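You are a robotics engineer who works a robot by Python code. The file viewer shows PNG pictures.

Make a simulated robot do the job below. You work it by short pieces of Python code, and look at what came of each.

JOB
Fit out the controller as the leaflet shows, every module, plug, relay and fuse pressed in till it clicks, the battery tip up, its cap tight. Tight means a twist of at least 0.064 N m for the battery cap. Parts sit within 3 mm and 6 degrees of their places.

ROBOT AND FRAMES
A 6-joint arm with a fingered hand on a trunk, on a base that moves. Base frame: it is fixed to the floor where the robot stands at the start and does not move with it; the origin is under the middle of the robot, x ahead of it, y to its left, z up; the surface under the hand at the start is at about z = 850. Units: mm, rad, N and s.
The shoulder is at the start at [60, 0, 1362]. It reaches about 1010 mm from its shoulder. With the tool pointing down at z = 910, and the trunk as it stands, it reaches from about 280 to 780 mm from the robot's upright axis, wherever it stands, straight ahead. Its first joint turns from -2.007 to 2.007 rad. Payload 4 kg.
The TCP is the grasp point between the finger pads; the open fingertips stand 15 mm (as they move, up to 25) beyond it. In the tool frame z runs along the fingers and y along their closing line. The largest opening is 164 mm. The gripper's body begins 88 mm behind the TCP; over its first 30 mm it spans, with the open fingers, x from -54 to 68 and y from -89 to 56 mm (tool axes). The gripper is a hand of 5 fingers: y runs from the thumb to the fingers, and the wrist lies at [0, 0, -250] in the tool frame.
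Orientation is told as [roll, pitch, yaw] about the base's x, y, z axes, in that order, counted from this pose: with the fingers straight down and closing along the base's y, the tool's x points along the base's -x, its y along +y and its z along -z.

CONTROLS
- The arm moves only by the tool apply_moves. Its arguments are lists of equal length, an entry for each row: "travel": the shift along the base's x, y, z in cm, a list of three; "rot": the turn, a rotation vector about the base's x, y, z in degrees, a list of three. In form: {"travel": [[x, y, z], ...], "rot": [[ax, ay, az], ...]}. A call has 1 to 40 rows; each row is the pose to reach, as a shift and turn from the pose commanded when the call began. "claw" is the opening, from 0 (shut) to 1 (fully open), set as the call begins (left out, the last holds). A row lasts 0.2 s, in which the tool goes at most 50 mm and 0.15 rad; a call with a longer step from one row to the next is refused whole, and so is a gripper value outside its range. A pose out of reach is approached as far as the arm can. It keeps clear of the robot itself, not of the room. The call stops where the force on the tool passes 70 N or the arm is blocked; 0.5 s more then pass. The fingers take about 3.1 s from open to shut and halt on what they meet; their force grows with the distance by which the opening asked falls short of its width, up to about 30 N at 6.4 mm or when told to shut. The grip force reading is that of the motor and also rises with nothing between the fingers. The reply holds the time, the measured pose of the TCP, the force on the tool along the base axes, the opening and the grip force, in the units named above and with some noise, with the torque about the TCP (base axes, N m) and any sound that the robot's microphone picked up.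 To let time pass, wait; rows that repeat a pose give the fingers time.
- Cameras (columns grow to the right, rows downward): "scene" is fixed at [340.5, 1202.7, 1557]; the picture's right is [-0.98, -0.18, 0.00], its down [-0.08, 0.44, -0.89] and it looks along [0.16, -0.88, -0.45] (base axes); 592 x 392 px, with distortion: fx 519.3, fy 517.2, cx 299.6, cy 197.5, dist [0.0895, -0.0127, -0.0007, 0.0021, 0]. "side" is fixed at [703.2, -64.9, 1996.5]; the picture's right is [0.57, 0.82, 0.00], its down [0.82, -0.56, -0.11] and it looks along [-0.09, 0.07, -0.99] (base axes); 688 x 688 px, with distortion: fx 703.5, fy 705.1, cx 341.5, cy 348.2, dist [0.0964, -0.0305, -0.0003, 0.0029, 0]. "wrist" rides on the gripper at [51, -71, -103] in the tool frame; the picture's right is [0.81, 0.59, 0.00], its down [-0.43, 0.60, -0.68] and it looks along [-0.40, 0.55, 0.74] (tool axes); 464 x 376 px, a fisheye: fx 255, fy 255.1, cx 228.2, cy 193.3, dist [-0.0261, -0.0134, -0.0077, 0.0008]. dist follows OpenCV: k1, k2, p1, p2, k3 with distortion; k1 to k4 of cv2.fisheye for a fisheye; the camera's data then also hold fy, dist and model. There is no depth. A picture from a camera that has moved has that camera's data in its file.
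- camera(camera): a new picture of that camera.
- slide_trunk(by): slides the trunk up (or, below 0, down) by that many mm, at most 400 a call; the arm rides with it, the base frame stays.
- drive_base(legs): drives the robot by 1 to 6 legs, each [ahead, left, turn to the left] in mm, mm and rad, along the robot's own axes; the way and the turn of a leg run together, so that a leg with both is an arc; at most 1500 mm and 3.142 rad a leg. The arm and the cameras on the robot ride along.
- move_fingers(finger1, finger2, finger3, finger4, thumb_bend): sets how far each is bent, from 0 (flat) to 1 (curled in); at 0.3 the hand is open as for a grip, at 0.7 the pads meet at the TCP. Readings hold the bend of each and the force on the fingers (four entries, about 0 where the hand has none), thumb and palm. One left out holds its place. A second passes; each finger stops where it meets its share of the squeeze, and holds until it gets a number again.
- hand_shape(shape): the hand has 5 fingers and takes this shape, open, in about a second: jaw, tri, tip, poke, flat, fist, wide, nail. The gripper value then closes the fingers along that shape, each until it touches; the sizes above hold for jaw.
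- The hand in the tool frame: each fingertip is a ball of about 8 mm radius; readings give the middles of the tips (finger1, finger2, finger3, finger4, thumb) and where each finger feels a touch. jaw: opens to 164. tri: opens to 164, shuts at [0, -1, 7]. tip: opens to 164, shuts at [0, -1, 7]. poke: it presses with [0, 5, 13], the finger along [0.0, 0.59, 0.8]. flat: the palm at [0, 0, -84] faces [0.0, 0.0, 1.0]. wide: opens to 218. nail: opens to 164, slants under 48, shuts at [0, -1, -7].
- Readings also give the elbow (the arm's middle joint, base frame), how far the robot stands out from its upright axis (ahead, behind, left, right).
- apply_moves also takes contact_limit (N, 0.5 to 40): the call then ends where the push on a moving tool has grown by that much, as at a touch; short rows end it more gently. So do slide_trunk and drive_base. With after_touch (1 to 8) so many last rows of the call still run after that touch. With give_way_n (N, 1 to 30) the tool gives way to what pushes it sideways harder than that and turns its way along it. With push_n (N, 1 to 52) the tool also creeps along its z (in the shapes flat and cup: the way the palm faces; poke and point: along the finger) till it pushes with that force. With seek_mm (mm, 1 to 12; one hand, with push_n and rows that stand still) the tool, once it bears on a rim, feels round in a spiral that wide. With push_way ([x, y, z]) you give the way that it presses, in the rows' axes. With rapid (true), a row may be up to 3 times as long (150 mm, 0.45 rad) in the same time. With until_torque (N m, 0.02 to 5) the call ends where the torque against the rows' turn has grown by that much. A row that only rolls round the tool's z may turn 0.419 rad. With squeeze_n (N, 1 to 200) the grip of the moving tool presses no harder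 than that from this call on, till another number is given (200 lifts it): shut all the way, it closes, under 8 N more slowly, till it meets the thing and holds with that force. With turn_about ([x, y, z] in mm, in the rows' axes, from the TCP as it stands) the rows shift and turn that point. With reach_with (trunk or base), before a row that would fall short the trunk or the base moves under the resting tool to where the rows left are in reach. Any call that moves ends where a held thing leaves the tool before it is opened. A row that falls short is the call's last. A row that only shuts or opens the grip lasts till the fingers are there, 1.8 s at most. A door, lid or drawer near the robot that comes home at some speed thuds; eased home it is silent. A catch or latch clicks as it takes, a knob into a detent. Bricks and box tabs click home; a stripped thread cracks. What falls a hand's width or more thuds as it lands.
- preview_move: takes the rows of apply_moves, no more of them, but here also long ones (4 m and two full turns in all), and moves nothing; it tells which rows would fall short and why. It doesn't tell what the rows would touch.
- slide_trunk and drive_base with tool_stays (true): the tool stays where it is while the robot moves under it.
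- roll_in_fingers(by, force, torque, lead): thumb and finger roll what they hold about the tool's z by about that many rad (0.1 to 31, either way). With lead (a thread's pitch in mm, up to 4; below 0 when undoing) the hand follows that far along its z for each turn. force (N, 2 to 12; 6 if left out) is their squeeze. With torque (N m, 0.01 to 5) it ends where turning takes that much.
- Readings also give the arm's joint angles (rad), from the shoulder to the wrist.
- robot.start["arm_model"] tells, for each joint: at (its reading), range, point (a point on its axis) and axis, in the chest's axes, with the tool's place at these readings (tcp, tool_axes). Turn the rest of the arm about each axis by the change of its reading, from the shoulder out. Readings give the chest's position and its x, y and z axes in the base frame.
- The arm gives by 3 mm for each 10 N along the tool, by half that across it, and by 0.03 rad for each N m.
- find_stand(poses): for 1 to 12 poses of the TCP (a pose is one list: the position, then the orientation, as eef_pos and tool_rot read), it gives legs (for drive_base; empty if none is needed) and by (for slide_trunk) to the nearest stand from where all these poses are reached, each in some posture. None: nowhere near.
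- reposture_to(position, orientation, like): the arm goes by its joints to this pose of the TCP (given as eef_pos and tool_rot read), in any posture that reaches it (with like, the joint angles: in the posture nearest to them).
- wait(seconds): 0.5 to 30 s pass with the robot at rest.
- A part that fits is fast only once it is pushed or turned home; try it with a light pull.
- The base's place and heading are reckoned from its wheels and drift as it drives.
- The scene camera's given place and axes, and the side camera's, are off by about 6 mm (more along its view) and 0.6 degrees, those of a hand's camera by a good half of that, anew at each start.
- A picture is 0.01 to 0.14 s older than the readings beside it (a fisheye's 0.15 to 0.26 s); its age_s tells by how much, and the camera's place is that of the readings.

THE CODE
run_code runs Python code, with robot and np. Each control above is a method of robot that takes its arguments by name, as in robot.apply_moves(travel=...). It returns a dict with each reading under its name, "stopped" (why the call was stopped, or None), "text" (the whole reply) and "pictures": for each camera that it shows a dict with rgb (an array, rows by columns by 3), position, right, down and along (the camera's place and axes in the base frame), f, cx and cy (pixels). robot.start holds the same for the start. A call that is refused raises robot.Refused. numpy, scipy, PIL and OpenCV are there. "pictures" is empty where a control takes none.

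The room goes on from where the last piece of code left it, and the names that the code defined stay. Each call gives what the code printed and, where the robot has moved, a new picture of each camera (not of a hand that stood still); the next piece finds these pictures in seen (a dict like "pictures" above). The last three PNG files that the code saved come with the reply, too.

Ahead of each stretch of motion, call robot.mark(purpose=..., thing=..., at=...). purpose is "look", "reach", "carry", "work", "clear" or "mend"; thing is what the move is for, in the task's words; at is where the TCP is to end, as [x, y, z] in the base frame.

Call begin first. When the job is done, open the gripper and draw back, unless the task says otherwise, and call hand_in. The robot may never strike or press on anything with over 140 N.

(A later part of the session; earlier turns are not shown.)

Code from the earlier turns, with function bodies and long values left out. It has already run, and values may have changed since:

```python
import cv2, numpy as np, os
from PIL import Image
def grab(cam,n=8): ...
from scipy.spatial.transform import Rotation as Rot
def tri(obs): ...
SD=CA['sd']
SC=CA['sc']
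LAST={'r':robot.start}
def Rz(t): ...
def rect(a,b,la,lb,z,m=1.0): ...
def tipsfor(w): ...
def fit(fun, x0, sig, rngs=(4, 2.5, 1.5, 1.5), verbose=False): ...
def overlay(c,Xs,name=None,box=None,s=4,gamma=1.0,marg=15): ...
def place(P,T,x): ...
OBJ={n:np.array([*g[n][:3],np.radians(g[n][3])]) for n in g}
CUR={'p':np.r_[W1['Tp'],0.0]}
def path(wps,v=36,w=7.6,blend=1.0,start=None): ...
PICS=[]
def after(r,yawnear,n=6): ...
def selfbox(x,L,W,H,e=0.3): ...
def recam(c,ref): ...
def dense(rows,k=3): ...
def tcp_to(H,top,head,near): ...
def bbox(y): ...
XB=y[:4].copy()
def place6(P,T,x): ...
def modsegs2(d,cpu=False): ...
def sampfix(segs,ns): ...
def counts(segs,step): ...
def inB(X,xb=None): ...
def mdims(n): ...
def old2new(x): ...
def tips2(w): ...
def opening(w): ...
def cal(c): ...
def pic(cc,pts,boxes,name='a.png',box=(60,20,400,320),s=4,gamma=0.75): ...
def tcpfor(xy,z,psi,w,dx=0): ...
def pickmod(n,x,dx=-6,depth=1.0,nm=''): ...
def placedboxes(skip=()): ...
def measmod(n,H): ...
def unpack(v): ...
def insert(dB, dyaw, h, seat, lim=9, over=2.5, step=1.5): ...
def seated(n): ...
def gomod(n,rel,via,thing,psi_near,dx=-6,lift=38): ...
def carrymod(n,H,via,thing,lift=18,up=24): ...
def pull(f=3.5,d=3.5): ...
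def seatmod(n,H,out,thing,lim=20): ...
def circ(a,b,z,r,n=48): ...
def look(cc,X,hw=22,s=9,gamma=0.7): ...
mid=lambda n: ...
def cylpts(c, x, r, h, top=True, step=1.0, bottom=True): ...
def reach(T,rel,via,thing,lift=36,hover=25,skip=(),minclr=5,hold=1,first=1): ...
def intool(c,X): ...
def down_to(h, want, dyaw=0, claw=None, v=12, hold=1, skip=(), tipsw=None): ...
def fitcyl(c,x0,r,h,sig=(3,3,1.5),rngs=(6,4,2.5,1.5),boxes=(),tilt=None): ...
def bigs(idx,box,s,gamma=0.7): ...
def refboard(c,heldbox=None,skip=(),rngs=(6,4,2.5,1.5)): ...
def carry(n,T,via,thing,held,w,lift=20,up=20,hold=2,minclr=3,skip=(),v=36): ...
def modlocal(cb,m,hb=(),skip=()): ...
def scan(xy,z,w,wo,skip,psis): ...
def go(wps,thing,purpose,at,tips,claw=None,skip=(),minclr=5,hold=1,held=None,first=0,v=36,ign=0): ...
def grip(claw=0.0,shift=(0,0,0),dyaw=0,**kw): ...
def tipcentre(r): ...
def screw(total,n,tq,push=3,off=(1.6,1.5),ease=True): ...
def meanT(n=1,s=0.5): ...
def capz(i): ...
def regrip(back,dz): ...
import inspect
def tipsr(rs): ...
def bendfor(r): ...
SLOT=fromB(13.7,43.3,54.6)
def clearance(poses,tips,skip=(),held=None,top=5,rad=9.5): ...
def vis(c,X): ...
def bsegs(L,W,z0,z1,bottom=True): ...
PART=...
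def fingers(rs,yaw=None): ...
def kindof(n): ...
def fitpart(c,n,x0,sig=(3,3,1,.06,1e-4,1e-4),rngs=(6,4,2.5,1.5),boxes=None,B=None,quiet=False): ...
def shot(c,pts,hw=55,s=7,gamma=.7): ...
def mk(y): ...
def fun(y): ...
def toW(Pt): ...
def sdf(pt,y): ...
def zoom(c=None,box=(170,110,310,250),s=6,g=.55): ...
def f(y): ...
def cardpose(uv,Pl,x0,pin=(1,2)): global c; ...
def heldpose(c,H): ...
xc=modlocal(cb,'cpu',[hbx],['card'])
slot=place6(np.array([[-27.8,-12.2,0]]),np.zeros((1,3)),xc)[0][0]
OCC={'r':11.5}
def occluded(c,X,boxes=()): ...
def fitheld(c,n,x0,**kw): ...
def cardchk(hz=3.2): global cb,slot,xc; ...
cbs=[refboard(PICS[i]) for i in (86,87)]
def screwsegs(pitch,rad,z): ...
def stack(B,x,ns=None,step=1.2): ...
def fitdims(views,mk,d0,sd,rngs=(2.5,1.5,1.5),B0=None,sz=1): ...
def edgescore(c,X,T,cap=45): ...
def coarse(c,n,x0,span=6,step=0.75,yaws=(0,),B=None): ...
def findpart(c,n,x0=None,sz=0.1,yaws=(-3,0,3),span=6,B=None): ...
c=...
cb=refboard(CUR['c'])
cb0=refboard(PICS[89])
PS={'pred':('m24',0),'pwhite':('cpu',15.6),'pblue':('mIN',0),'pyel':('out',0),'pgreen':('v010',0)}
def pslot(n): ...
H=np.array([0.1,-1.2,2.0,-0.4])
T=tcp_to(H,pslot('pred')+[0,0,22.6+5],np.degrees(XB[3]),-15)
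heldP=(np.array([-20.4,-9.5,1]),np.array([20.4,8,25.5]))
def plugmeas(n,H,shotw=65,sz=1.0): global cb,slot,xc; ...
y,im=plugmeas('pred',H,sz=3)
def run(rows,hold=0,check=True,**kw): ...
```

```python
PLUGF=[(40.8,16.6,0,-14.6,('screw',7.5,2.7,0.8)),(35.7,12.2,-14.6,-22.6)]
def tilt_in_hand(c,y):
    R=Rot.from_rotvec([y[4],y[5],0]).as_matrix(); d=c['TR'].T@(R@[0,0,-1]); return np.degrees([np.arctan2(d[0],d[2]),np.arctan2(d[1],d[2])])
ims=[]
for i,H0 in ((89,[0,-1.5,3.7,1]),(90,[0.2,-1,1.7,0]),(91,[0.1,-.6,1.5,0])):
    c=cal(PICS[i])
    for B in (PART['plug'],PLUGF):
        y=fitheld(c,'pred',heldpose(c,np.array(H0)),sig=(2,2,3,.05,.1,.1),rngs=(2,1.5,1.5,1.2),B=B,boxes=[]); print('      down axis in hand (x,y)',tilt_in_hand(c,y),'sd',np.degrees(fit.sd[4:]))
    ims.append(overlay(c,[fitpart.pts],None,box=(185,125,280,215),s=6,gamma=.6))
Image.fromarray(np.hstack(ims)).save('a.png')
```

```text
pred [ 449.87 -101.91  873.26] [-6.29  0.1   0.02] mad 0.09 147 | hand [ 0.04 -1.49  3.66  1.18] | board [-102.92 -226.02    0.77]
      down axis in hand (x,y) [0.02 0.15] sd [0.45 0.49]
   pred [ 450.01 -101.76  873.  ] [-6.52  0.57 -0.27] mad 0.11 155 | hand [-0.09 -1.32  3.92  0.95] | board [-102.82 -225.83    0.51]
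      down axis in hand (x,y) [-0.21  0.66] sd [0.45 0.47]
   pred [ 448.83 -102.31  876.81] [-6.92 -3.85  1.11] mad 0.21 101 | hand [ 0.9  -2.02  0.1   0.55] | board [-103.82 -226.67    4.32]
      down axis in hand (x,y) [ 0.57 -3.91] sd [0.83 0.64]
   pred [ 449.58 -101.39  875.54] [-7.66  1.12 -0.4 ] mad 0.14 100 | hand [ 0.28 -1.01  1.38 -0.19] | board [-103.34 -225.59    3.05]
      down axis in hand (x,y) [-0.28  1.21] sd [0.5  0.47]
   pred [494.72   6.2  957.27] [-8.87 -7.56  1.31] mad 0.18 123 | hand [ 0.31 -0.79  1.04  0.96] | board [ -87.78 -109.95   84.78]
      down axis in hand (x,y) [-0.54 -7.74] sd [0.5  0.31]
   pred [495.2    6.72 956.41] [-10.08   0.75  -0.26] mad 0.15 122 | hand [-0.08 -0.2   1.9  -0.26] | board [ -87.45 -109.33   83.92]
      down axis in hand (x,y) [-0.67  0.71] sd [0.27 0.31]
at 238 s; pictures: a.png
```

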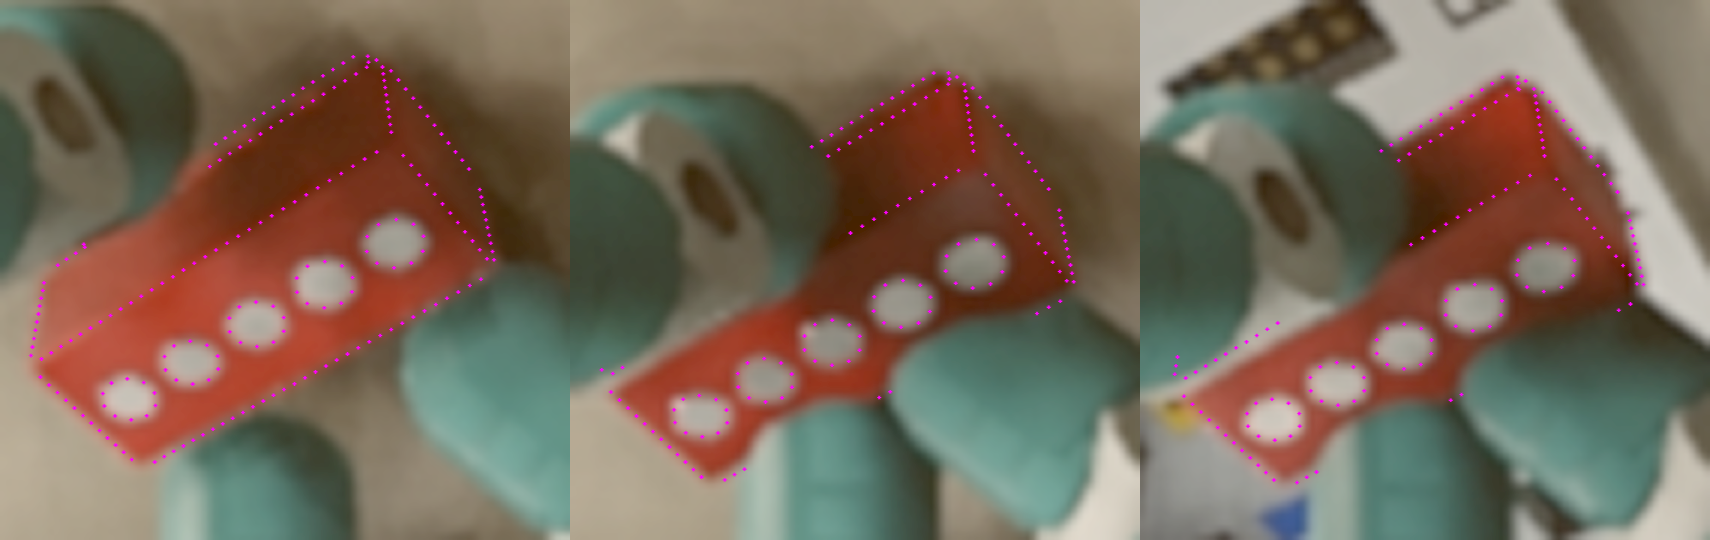

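```python
y2,i2=fitdims([(cal(PICS[i]),n) for n,i in (('pred',26),('pred',25))]+[(refboard(PICS[89]),'pred')],lambda d:[(d[0],d[1],0,-d[2],('screw',7.5,2.7,0.8)),(d[3],d[4],-d[2],-22.6)],[40.8,16.6,14.6,35.2,11.6],[.3,.3,.5,1,1],B0=PART['plug'],rngs=(1.5,1.2,1.2))
PART['plug']=[(40.8,16.6,0,-14.6,('screw',7.5,2.7,0.8)),(35.4,11.6,-14.6,-22.6)]
H=np.array([0,-0.3,1.9,-0.2]); T=tcp_to(H,pslot('pred')+[0,0,22.6+5],np.degrees(XB[3]),-15)
rows=path([[560,70,982,-12],[625,195,988,-14.5],T+[0,0,20,0],T]); print(len(rows),clearance(dense(rows),tips2(9),skip=['pred','bat','neck'],held=heldP))
robot.mark(purpose='carry',thing='red plug',at=[float(v) for v in T[:3]])
r=run(rows,hold=2)
y,im=plugmeas('pred',H,sz=3); Image.fromarray(im).save('a.png')
```

```text
board fit: cam shift [ 2.36  0.82 -1.12] [ 0.16  0.15 -0.04] n 256 mad 0.22
pred [ 449.96 -101.86  871.89] -7.0 [92.09 20.49 44.91 75.88]
pred [ 449.66 -100.39  873.4 ] -7.1 [94.73 20.   66.97 75.37]
pred [ 452.24 -101.03  872.08] -6.5 [ 0.02 -1.44  3.71  1.  ]
dims [40.77 16.49 14.7  35.83 11.24] sd [0.11 0.07 0.2  0.66 0.19] mad 0.09
10 [('m24', (4.0, 'held', 29)), ('v010', (17.1, 'f4', 0)), ('card', (17.3, 'held', 17)), ('cap', (22.1, 'f4', 17)), ('out', (28.1, 'f4', 5))]
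t 241.1 pos [665.8, 208.2, 954.6] rot [  0.34   0.29 -14.73] F [0.0, 0.0, -0.2] T [-0.01, 0.0, 0.01] w 15.4 gf 20.0 ff [0.0, 11.1, 11.3, 0.0, 21.7, 0.0] stopped None
   > mean force: [0.13, 0.08, -0.07]
   > touch: [-, [8.7, 7.9, 8.3], [-8.2, 7.6, 8.5], -, [-0.4, -9.2, 6.4]]
   > joints allow a turn about the tool's z of: [4.014, -1.92]
   cam-derived [663.74 206.8  955.   -14.79] tilt [0.43 0.27] pic 92
   board fit: cam shift [ 0.17  0.74 -0.28] [ 0.22 -0.18  0.11] n 449 mad 0.20
   m24 [681.26 201.53 927.12] [-15.56   0.01  -0.17] n 168 mad 0.09 | board [ 41.44 127.23  54.63] dyaw -0.46
   slot local-global [-0.06 -0.15  0.09]
   pred [663.64 206.61 952.83] [-14.48  -0.83   0.48] mad 0.26 128 | hand [ 0.02 -0.99  1.89  0.2 ] | board [ 23.11 127.53  80.34]
      foot-slot [-2.69 -0.33  3.24] top-slot [-2.59  0.03 25.84] dyaw 0.62
   pred [663.   206.   953.85] [-14.49  -2.48   0.75] mad 0.22 133 | hand [ 0.49 -1.73  0.86  0.19] | board [ 22.65 126.78  81.36]
      foot-slot [-3.08 -1.74  4.29] top-slot [-3.05 -0.72 26.86] dyaw 0.61
at 241 s; pictures: scene, wrist, side, a.png
```

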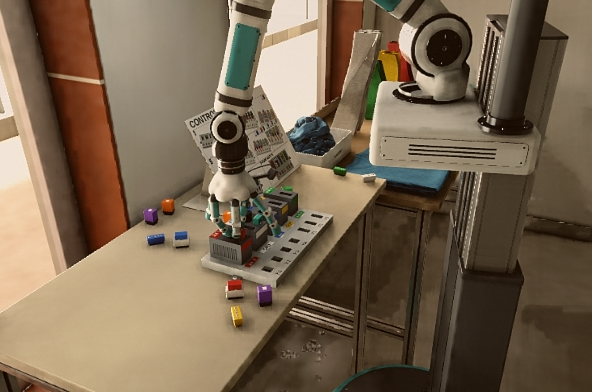

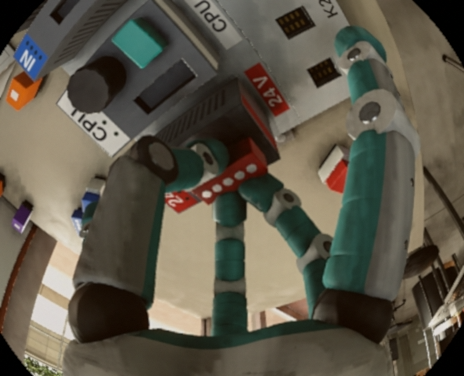

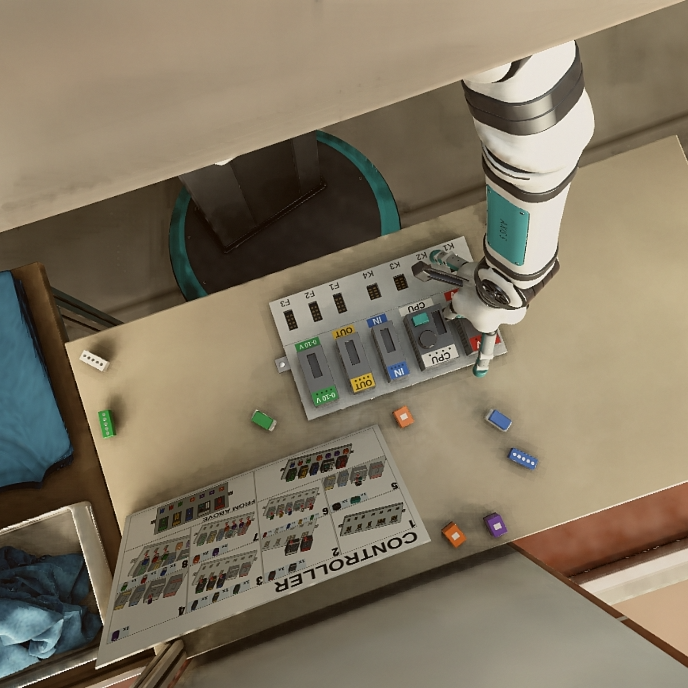

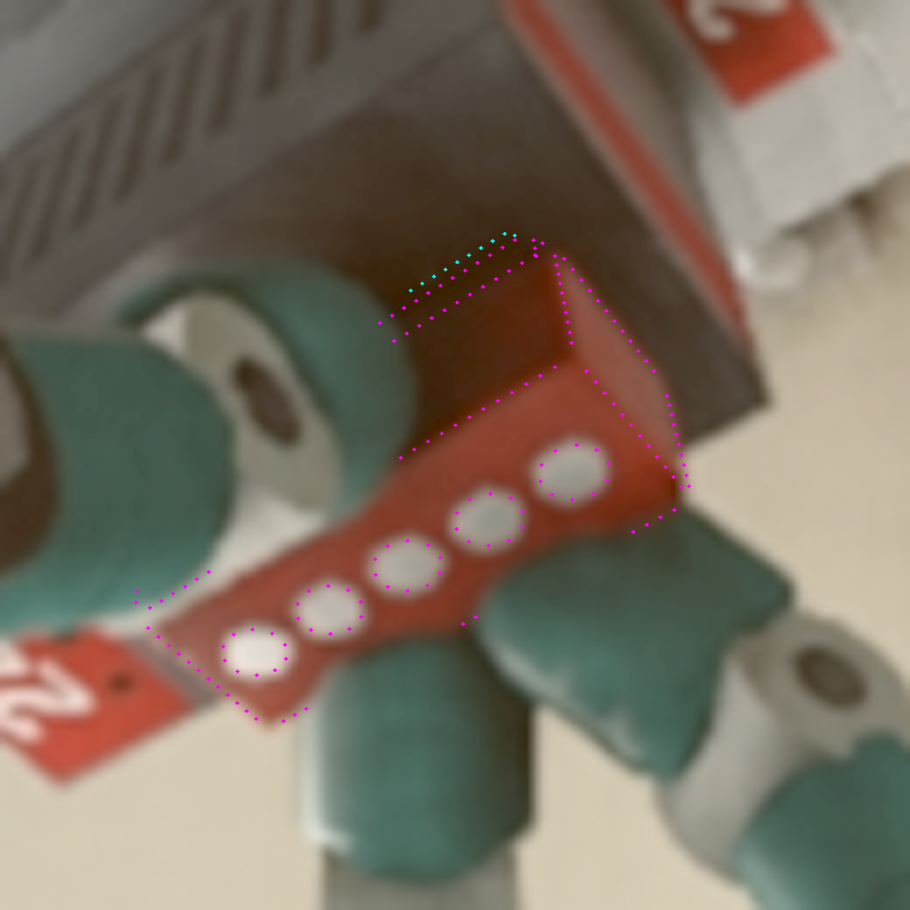

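```python
cb92=cb; views=[cbs[0],cbs[1],cb92]
ns=stack([(13,21.4,0,-16.4)],np.zeros(6))[3]
def fun(y):
    X,T_,bx,_=stack([(y[4],y[5],0,-y[6])],np.r_[y[:4],0,0],ns); return [(c_,X,T_,bx+placedboxes(['card'])) for c_ in views]
OCC['r']=9; y=fit(fun,np.r_[SLOT+[0,0,18.5],XB[3],13,21.4,16.4],[1.5,1.5,2,.03,1,1,2],rngs=(4,2.5,1.5,1.5)); OCC['r']=11.5
print(inB(y)-inB(SLOT),np.degrees(y[3]-XB[3]),y[4:],fit.mad,fit.sd)
_,X,_,bx=fun(y)[2]; Image.fromarray(overlay(cb92,[X[~occluded(cb92,X,bx)],refboard.pts],None,box=(60,0,230,140),s=8,gamma=.6)).save('a.png')
```

```text
[-0.42  0.7  18.05] 2.872692706035846 [13.81 21.52 16.1 ] 0.13553852500090832 [0.05 0.03 0.09 0.   0.06 0.07 0.56]
at 241 s; pictures: a.png
```

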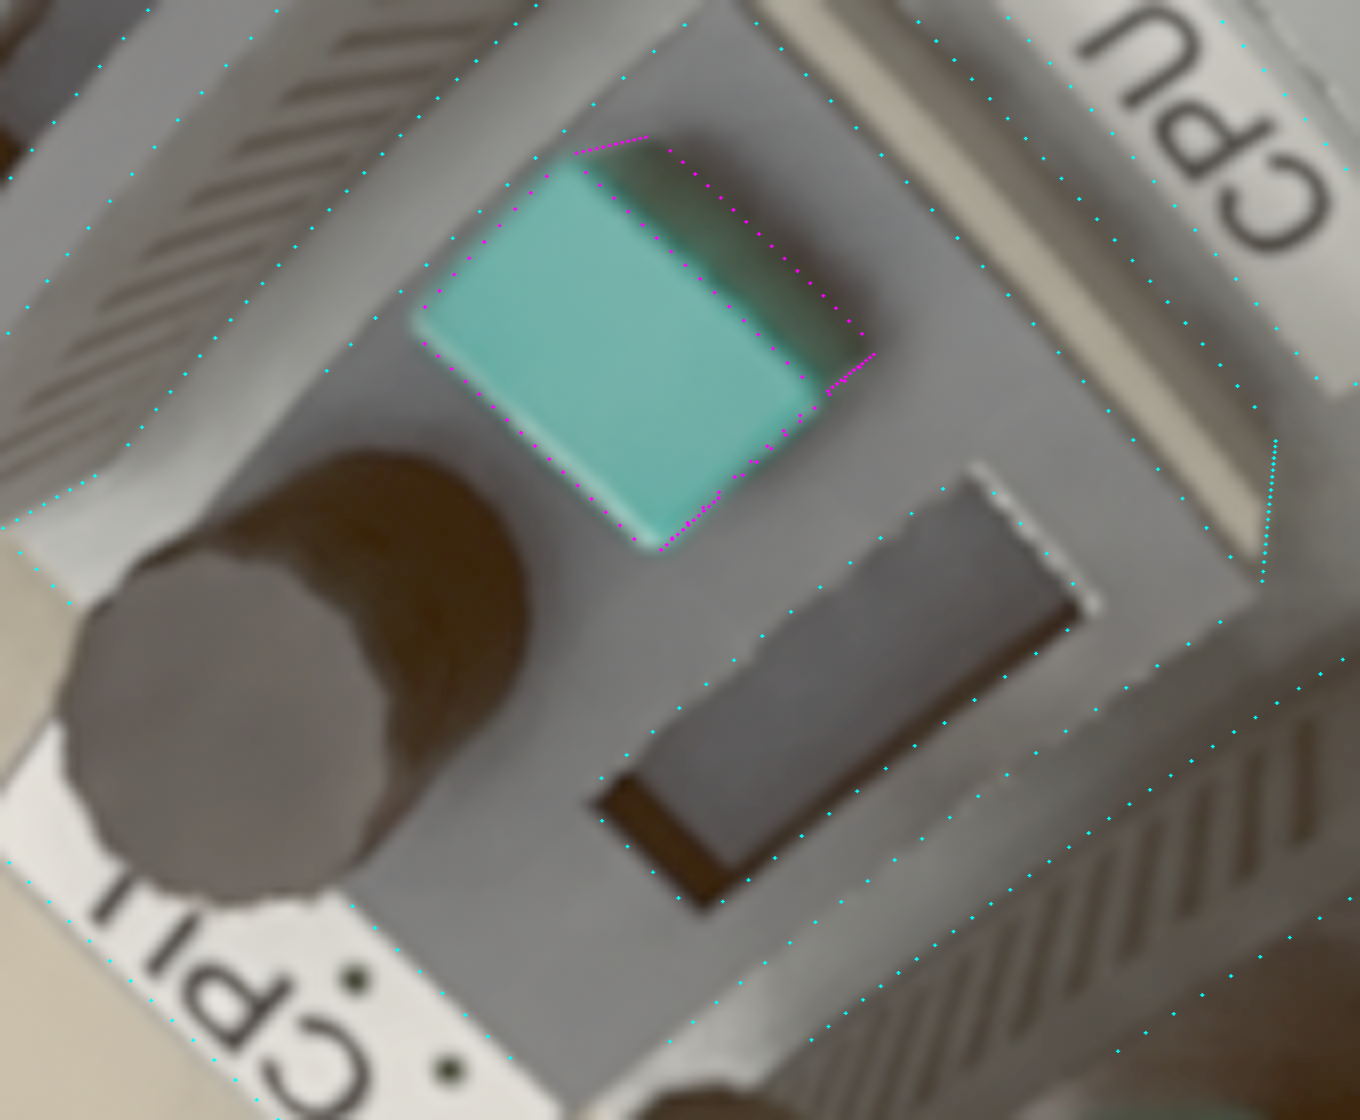

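```python
xc=modlocal(cb92,'cpu')
def fun(y):
    a1=-15.8+18.1+y[0]; b1=15.6+6.35+y[1]
    S=[((a1,15.6-5,0),(a1,15.6+5,0)),((a1-2,b1,0),(a1-32,b1,0)),((a1,15.6-4,-y[2]),(a1,15.6+4,-y[2])),((a1-4,b1,-y[2]),(a1-30,b1,-y[2]))]
    X,T_=place6(*sampfix(S,[10,25,10,25]),xc); return [(cb92,X,T_,[])]
for d0 in (5,7,9):
    y=fit(fun,[0,0,d0],[1,1,3],rngs=(1.5,1.2,1.2)); print(y,fit.mad)
Image.fromarray(overlay(cb92,[fun(y)[0][1]],None,box=(120,45,210,125),s=10,gamma=.7)).save('a.png')
```

```text
cpu [661.56 132.47 928.07] [-15.25  -0.07  -0.4 ] n 208 mad 0.21 | board [40.42 55.42 55.59] dyaw -0.16
[ 0.41  0.11 -0.01] 0.053641708367173246
[0.45 0.06 9.16] 0.1348709300045455
[0.45 0.06 9.17] 0.13620868216721346
at 241 s; pictures: a.png
```

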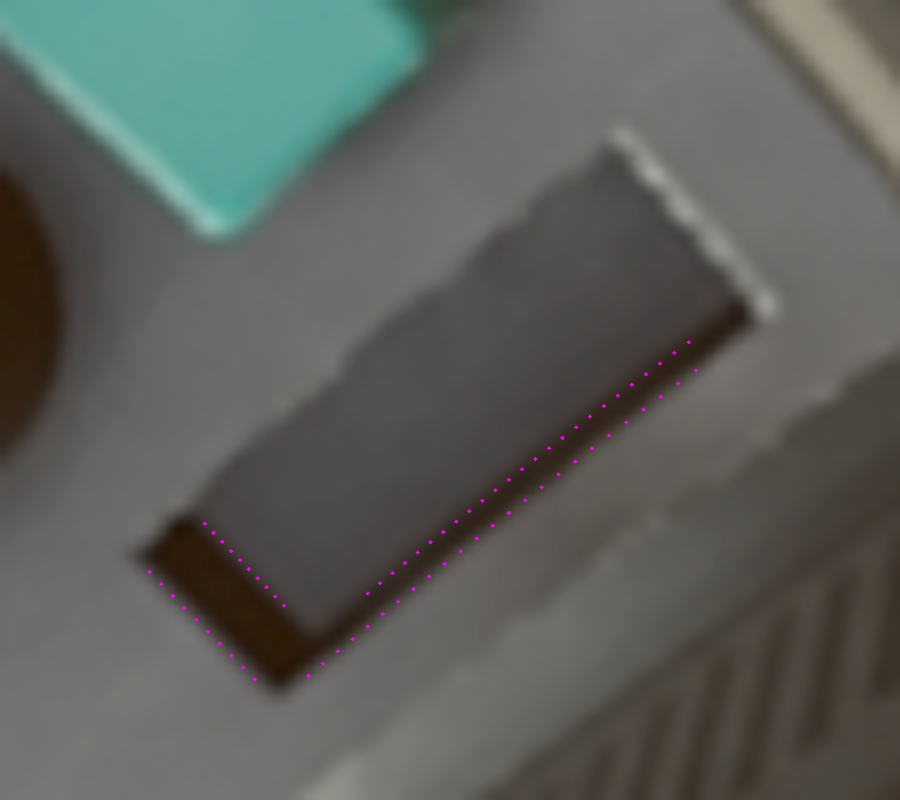

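```python
def insert(dB,dyaw,h,seat,lim=9,over=2.5,step=1.5):
    dW=Rz(XB[3])@np.r_[dB,0]; p=CUR['p']; p1=p+np.r_[dW,dyaw]; z0=CUR['m'][2]
    za=max(0,min(h-2.5,3.0)); rows=[np.r_[(p+(p1-p)*0.6)[:2],p[2]-za*0.4,p[3]+dyaw*0.6],np.r_[p1[:2],p[2]-za,p1[3]]]; z=za
    while z<h+seat+over: z+=2.0 if z<h-4 else step; rows.append(np.r_[p1[:2],p[2]-z,p1[3]])
    r=run(rows,contact_limit=lim,check=False); print('   sunk %.1f of %.1f'%(z0-CUR['m'][2],h+seat), 'SNAP' if 'snap' in r['text'] else 'no sound'); return r
robot.mark(purpose='work',thing='red plug',at=[666.5,207.0,944.0])
r=insert([2.7,0.6],-0.8,3.5,8,lim=16,over=6); print(r['fingertips'])
y,im=plugmeas('pred',np.array([0,-1,1.5,0.2]),sz=3); Image.fromarray(im).save('a.png')
```

```text
t 243.5 pos [669.2, 206.5, 950.5] rot [  0.17   0.34 -15.53] F [0.1, 0.6, 3.8] T [-0.02, 0.0, -0.03] w 15.3 gf 20.2 ff [0.0, 11.1, 11.9, 0.1, 23.0, 0.0] stopped stopped in row 9: the force on the tool changed by as much as was asked; the commanded pose now lies on the row's line, as far along as the tool got
   > touch: [-, [8.7, 6.7, 8.1], [-7.8, 7.4, 8.2], -, [0.3, -9.7, 5.7]]
   > joints allow a turn about the tool's z of: [4.014, -1.92]
   > stopped in row 9: the force on the tool changed by as much as was asked; the commanded pose now lies on the row's line, as far along as the tool got
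   cam-derived [667.69 206.77 951.88 -15.5 ] tilt [0.16 0.23] pic 93
   sunk 3.1 of 11.5 no sound
[[90.1, -28.7, 5.0], [8.4, 11.0, 6.5], [-7.6, 11.0, 6.4], [-88.8, -29.2, 4.4], [-0.2, -13.8, 5.9]]
   board fit: cam shift [-1.17 -0.69 -0.09] [ 0.34 -0.14 -0.03] n 449 mad 0.21
   m24 [681.2  201.62 927.08] [-15.49  -0.01  -0.21] n 169 mad 0.12 | board [ 41.36 127.3   54.59] dyaw -0.39
   slot local-global [-0.14 -0.1   0.04]
   pred [666.07 204.97 950.29] [-15.65  -1.61   1.31] mad 0.20 123 | hand [ 0.13 -1.21  1.5  -0.12] | board [ 25.89 126.58  77.8 ]
      foot-slot [-0.15 -1.66  0.71] top-slot [ 0.19 -0.92 23.3 ] dyaw -0.55
   pred [665.95 204.84 950.51] [-15.64  -1.93   1.31] mad 0.23 125 | hand [ 0.21 -1.36  1.27 -0.11] | board [ 25.8  126.43  78.03]
      foot-slot [-0.2  -1.94  0.94] top-slot [ 0.1  -1.07 23.53] dyaw -0.54
at 243 s; pictures: scene, wrist, side, a.png
```

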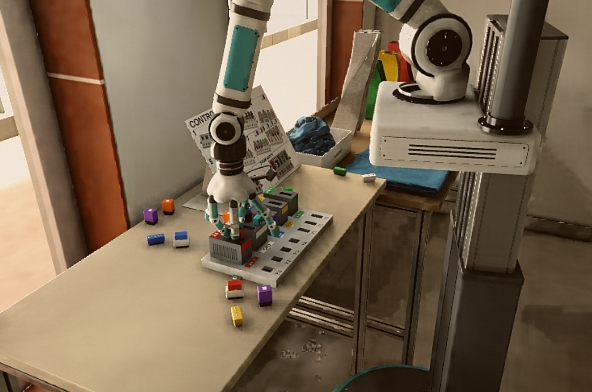

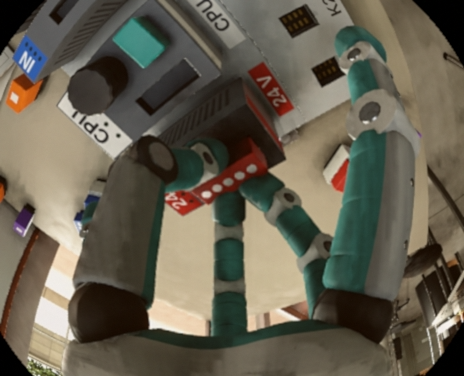

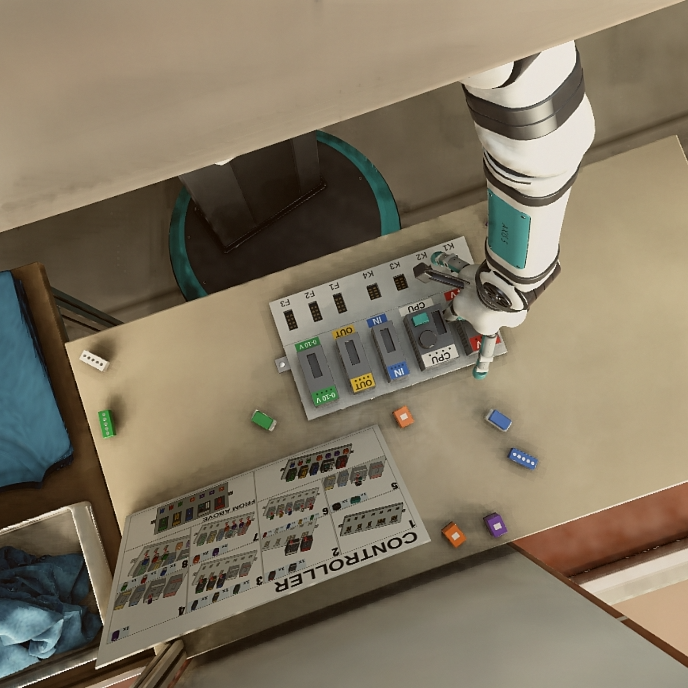

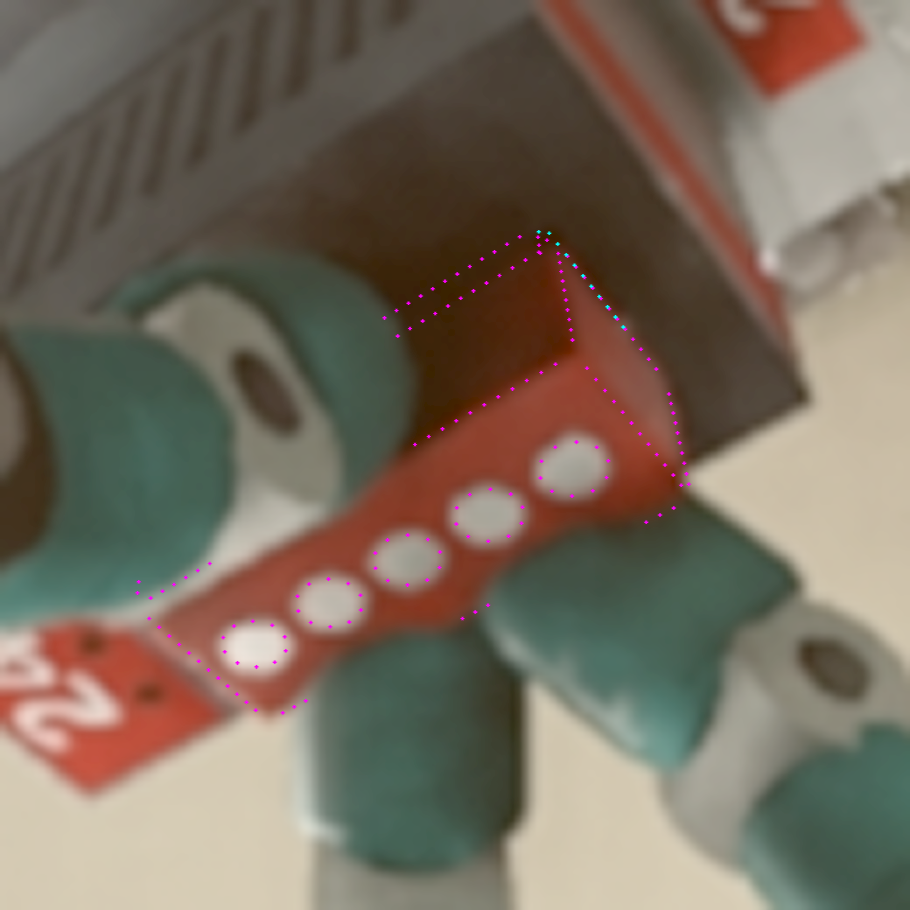

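```python
def reinsert(dB,dyaw,seat,lim=16,over=6,up=1.8,step=1.4):
    dW=Rz(XB[3])@np.r_[dB,0]; p=CUR['p']; p1=p+np.r_[dW,dyaw]; z0=CUR['m'][2]
    r=run([p+[0,0,up,0]+(p1-p)*0.3,p1+[0,0,up,0]],check=False); rows=[]; z=-up
    while z<seat+over: z+=step; rows.append(p1-[0,0,z,0])
    r=run(rows,contact_limit=lim,check=False); print('   sunk %.1f of %.1f'%(z0-CUR['m'][2],seat), 'SNAP' if 'snap' in r['text'] else 'no sound'); return r
print(CUR['p'])
r=reinsert([-0.1,1.5],0.3,8.3); print(r['fingertips'])
y,im=plugmeas('pred',np.array([0,-1,1.5,0.2]),sz=3); Image.fromarray(im).save('a.png')
```

```text
[667.69 206.77 951.88 -15.5 ]
t 244.1 pos [670.3, 209.4, 951.9] rot [  0.23   0.34 -15.53] F [0.9, 1.6, 0.5] T [0.04, -0.03, 0.01] w 15.1 gf 20.2 ff [0.0, 11.1, 11.8, 0.0, 21.3, 0.1] stopped None
   > touch: [-, [9.5, 6.6, 8.0], [-8.6, 7.1, 8.7], -, [-0.1, -10.4, 6.0]]
   > joints allow a turn about the tool's z of: [4.014, -1.92]
   cam-derived [668.41 206.64 951.6  -15.51] tilt [0.21 0.34] pic 94
t 247.0 pos [668.6, 209.3, 943.5] rot [  0.23   0.34 -15.53] F [-1.5, -0.5, 0.8] T [0.01, -0.01, -0.03] w 15.3 gf 19.9 ff [0.0, 11.4, 11.8, 0.0, 23.3, 0.1] stopped stopped in row 12: the force on the tool changed by as much as was asked; the commanded pose now lies on the row's line, as far along as the tool got
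   > touch: [-, [9.6, 6.8, 8.7], [-9.0, 6.9, 9.3], -, [0.0, -9.6, 5.5]]
   > joints allow a turn about the tool's z of: [4.014, -1.92]
   > heard: snap
   > stopped in row 12: the force on the tool changed by as much as was asked; the commanded pose now lies on the row's line, as far along as the tool got
   cam-derived [668.33 209.2  944.58 -15.46] tilt [0.32 0.36] pic 95
   sunk 7.3 of 8.3 SNAP
[[90.1, -28.7, 5.0], [9.2, 11.0, 4.7], [-8.0, 9.7, 6.3], [-88.8, -29.2, 4.4], [-0.1, -14.7, 6.0]]
   board fit: cam shift [-1.78 -1.13 -0.07] [ 0.24 -0.28 -0.06] n 434 mad 0.21
   m24 [681.09 201.4  927.33] [-15.57   0.08  -0.29] n 185 mad 0.14 | board [ 41.32 127.05  54.84] dyaw -0.47
   slot local-global [-0.18 -0.32  0.27]
   pred [665.77 206.08 943.01] [-15.66   0.87  -0.24] mad 0.21 113 | hand [ 0.21 -2.13  1.49 -0.14] | board [ 25.31 127.58  70.52]
      foot-slot [-0.39  0.43 -6.58] top-slot [-0.39  0.08 16.02] dyaw -0.56
   pred [664.54 204.89 945.02] [-16.55  -2.87  -0.31] mad 0.20 123 | hand [ 1.09 -3.59 -0.53 -1.03] | board [ 24.42 126.11  72.53]
      foot-slot [-0.86 -2.45 -4.54] top-slot [-1.28 -1.39 18.03] dyaw -1.45
at 247 s; pictures: scene, wrist, side, a.png
```

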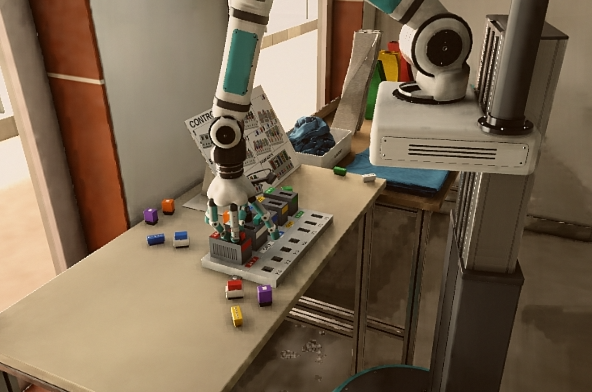

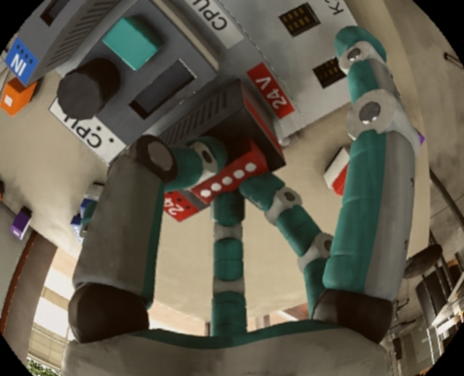

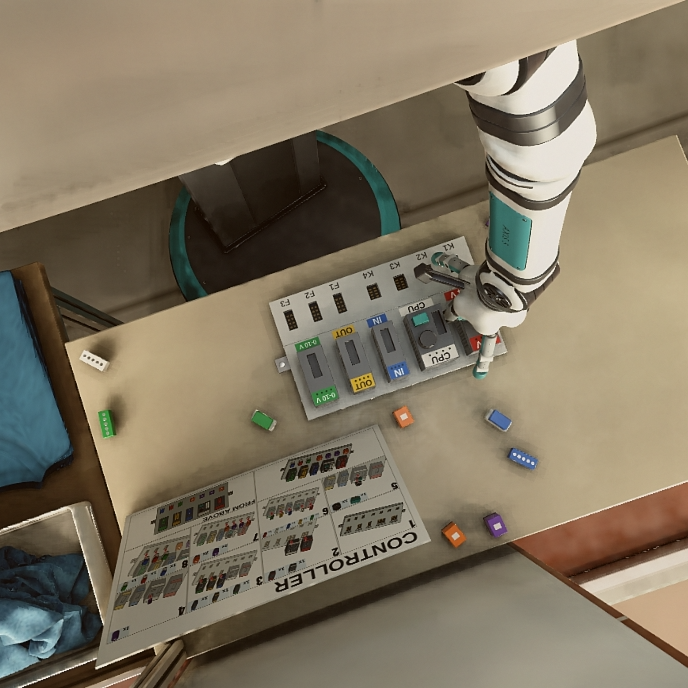

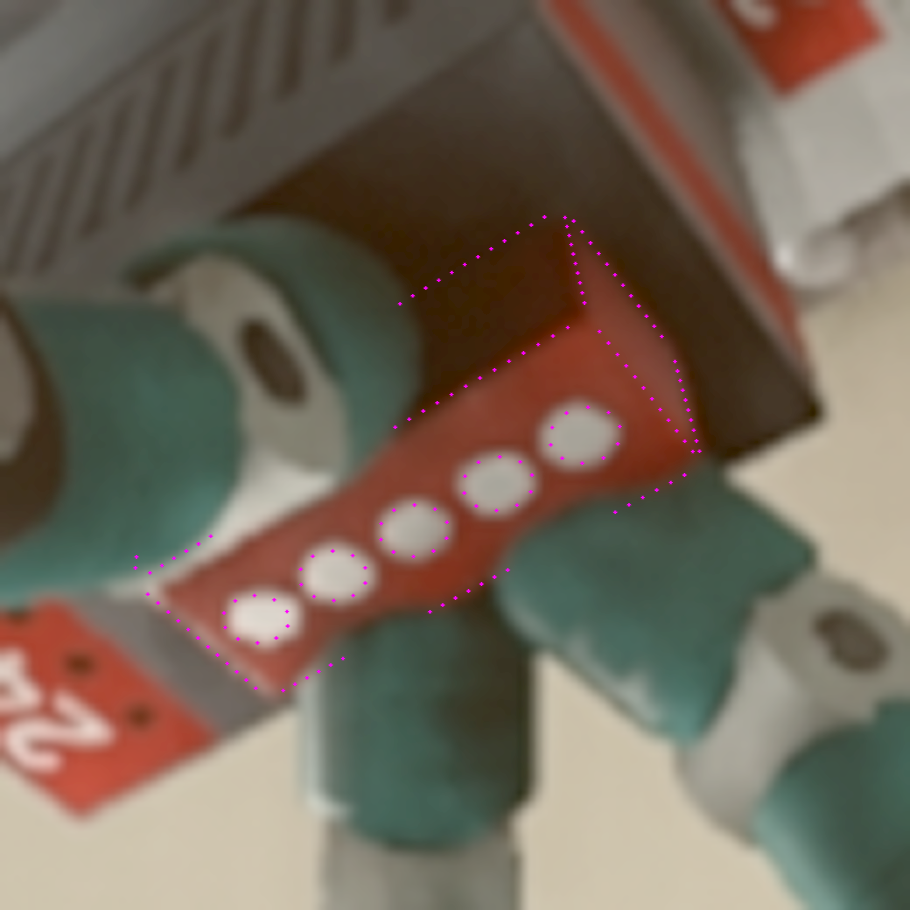

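```python
ok=pull(3.5,3.5)
OBJ['pred']=np.r_[pslot('pred')+[0,0,16],XB[3]]
def leave(T,via,thing,claw,hover=28,lift=40,tips=None,rel=34,hold=2,minclr=4,skip=(),v=36,**kw):
    p=CUR['p']; p0=p+[0,0,0.6,0]
    rows=np.vstack([p+[0,0,0.3,0],p0,path([p+[0,0,lift,0]]+via+[T+[0,0,hover+20,0],T+[0,0,hover,0]],start=p0,v=v)])
    D=dense(rows); up=D[:,2]-p[2]; k=int(np.argmax(up>14))
    c1=clearance(D[k:k+6],tipsfor(rel+6),skip=['bat','neck'],top=3); c2=clearance(D[k+6:],tipsfor(claw) if tips is None else tips,skip=['bat','neck',*skip],top=4); print(T,len(rows),c1,c2)
    if c2[0][1][0]<minclr: print('NOT MOVED'); return None
    robot.mark(purpose='reach',thing=thing,at=[float(v) for v in T[:3]])
    return run(rows,hold=hold,claw=claw/164,**kw)
Hw=np.array([0,-20,2.6,90]); T=tcp_to(Hw,OBJ['pwhite'][:3],28.8,-61)
if ok: r=leave(T,[[600,60,1000,-25],[470,-200,985,-50]],'white plug',92,hover=30,lift=45,hold=0,squeeze_n=10)
```

```text
t 248.3 pos [668.5, 209.2, 943.8] rot [  0.23   0.34 -15.53] F [0.4, 2.1, -1.3] T [0.03, -0.03, 0.01] w 15.4 gf 20.1 ff [0.1, 11.5, 11.3, 0.0, 21.7, 0.0] stopped stopped in row 4: the force on the tool changed by as much as was asked; the commanded pose now lies on the row's line, as far along as the tool got
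   > touch: [-, [10.2, 6.3, 8.9], [-9.1, 6.6, 9.0], -, [0.4, -10.1, 6.0]]
   > joints allow a turn about the tool's z of: [4.014, -1.92]
   > stopped in row 4: the force on the tool changed by as much as was asked; the commanded pose now lies on the row's line, as far along as the tool got
   cam-derived [668.14 209.08 944.83 -15.45] tilt [0.36 0.34] pic 96
   rose 0.25 HOLDS
[ 404.83 -316.36  875.4   -61.2 ] 22 [('pred', (12.8, 'f3', 0)), ('m24', (22.3, 'f3', 0)), ('cpu', (26.7, 'f5', 0))] [('pwhite', (19.5, 'f5', 50)), ('pgreen', (26.7, 'f3', 50)), ('cap', (29.7, 'f3', 6)), ('card', (31.0, 'f5', 0))]
t 255.0 pos [403.4, -318.0, 907.7] rot [  0.23   0.4  -61.08] F [0.1, 0.2, 0.4] T [-0.02, 0.0, -0.02] w 91.5 gf 0.0 ff [0.0, 0.1, 0.1, 0.1, 0.0, 0.0] stopped None
   > joints allow a turn about the tool's z of: [4.712, -1.222]
   cam-derived [ 402.91 -320.65  906.93  -61.15] tilt [ 0.41 -0.07] pic 97
at 255 s; pictures: scene, wrist, side
```

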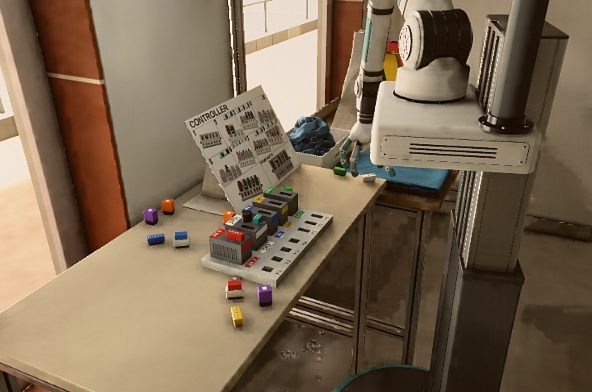

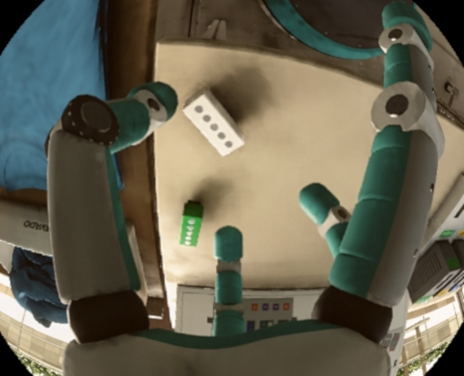

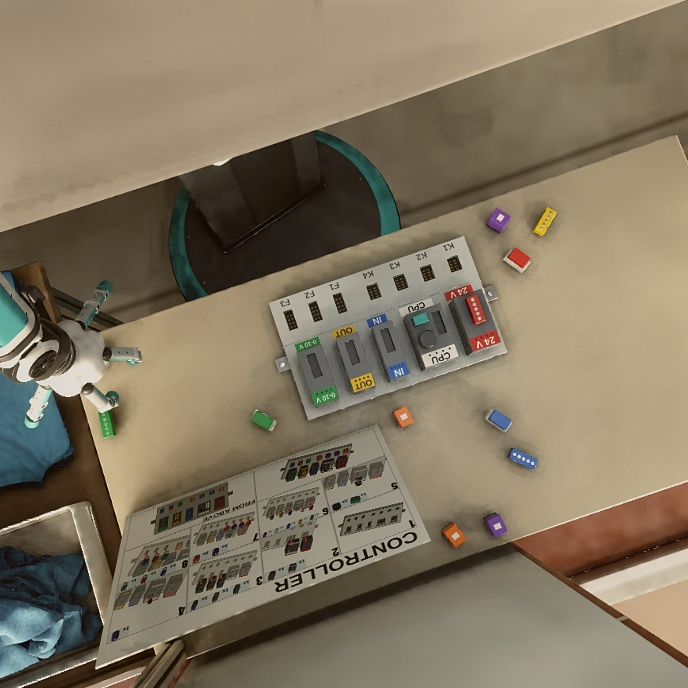

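```python
r=fingers([119,14,14,119,None])
c=cal(CUR['c']); y=findpart(c,'pwhite',sz=3); print(tilt_in_hand(c,y))
sd=recam(grab('side'),SD); sc=recam(grab('scene'),SC)
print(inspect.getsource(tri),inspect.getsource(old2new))
Image.fromarray(np.hstack([shot(c,[fitpart.pts],hw=50,s=7),cv2.resize(sc['rgb'][120:220,330:480],None,fx=7,fy=7,interpolation=cv2.INTER_CUBIC)])).save('a.png')
Image.fromarray(cv2.resize(sd['rgb'][240:520,0:160],None,fx=4,fy=4,interpolation=cv2.INTER_CUBIC)).save('b.png')
```

```text
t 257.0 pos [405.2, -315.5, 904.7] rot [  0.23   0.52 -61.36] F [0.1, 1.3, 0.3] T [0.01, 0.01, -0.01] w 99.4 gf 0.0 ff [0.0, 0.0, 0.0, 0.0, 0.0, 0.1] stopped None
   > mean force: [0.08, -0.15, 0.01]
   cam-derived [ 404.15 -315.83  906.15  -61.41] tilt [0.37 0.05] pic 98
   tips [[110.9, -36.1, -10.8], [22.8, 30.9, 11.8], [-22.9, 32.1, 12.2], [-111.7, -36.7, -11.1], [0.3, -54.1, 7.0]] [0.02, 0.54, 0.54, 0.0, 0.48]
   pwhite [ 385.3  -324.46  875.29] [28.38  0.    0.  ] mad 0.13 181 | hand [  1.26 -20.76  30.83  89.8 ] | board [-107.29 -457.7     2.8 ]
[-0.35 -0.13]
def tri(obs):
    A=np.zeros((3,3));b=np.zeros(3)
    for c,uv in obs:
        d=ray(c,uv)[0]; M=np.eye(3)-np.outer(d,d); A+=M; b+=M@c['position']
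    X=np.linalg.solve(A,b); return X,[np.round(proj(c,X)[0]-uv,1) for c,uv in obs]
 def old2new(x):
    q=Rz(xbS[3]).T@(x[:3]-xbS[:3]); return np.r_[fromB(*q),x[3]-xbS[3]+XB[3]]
at 257 s; pictures: scene, wrist, side, a.png, b.png
```

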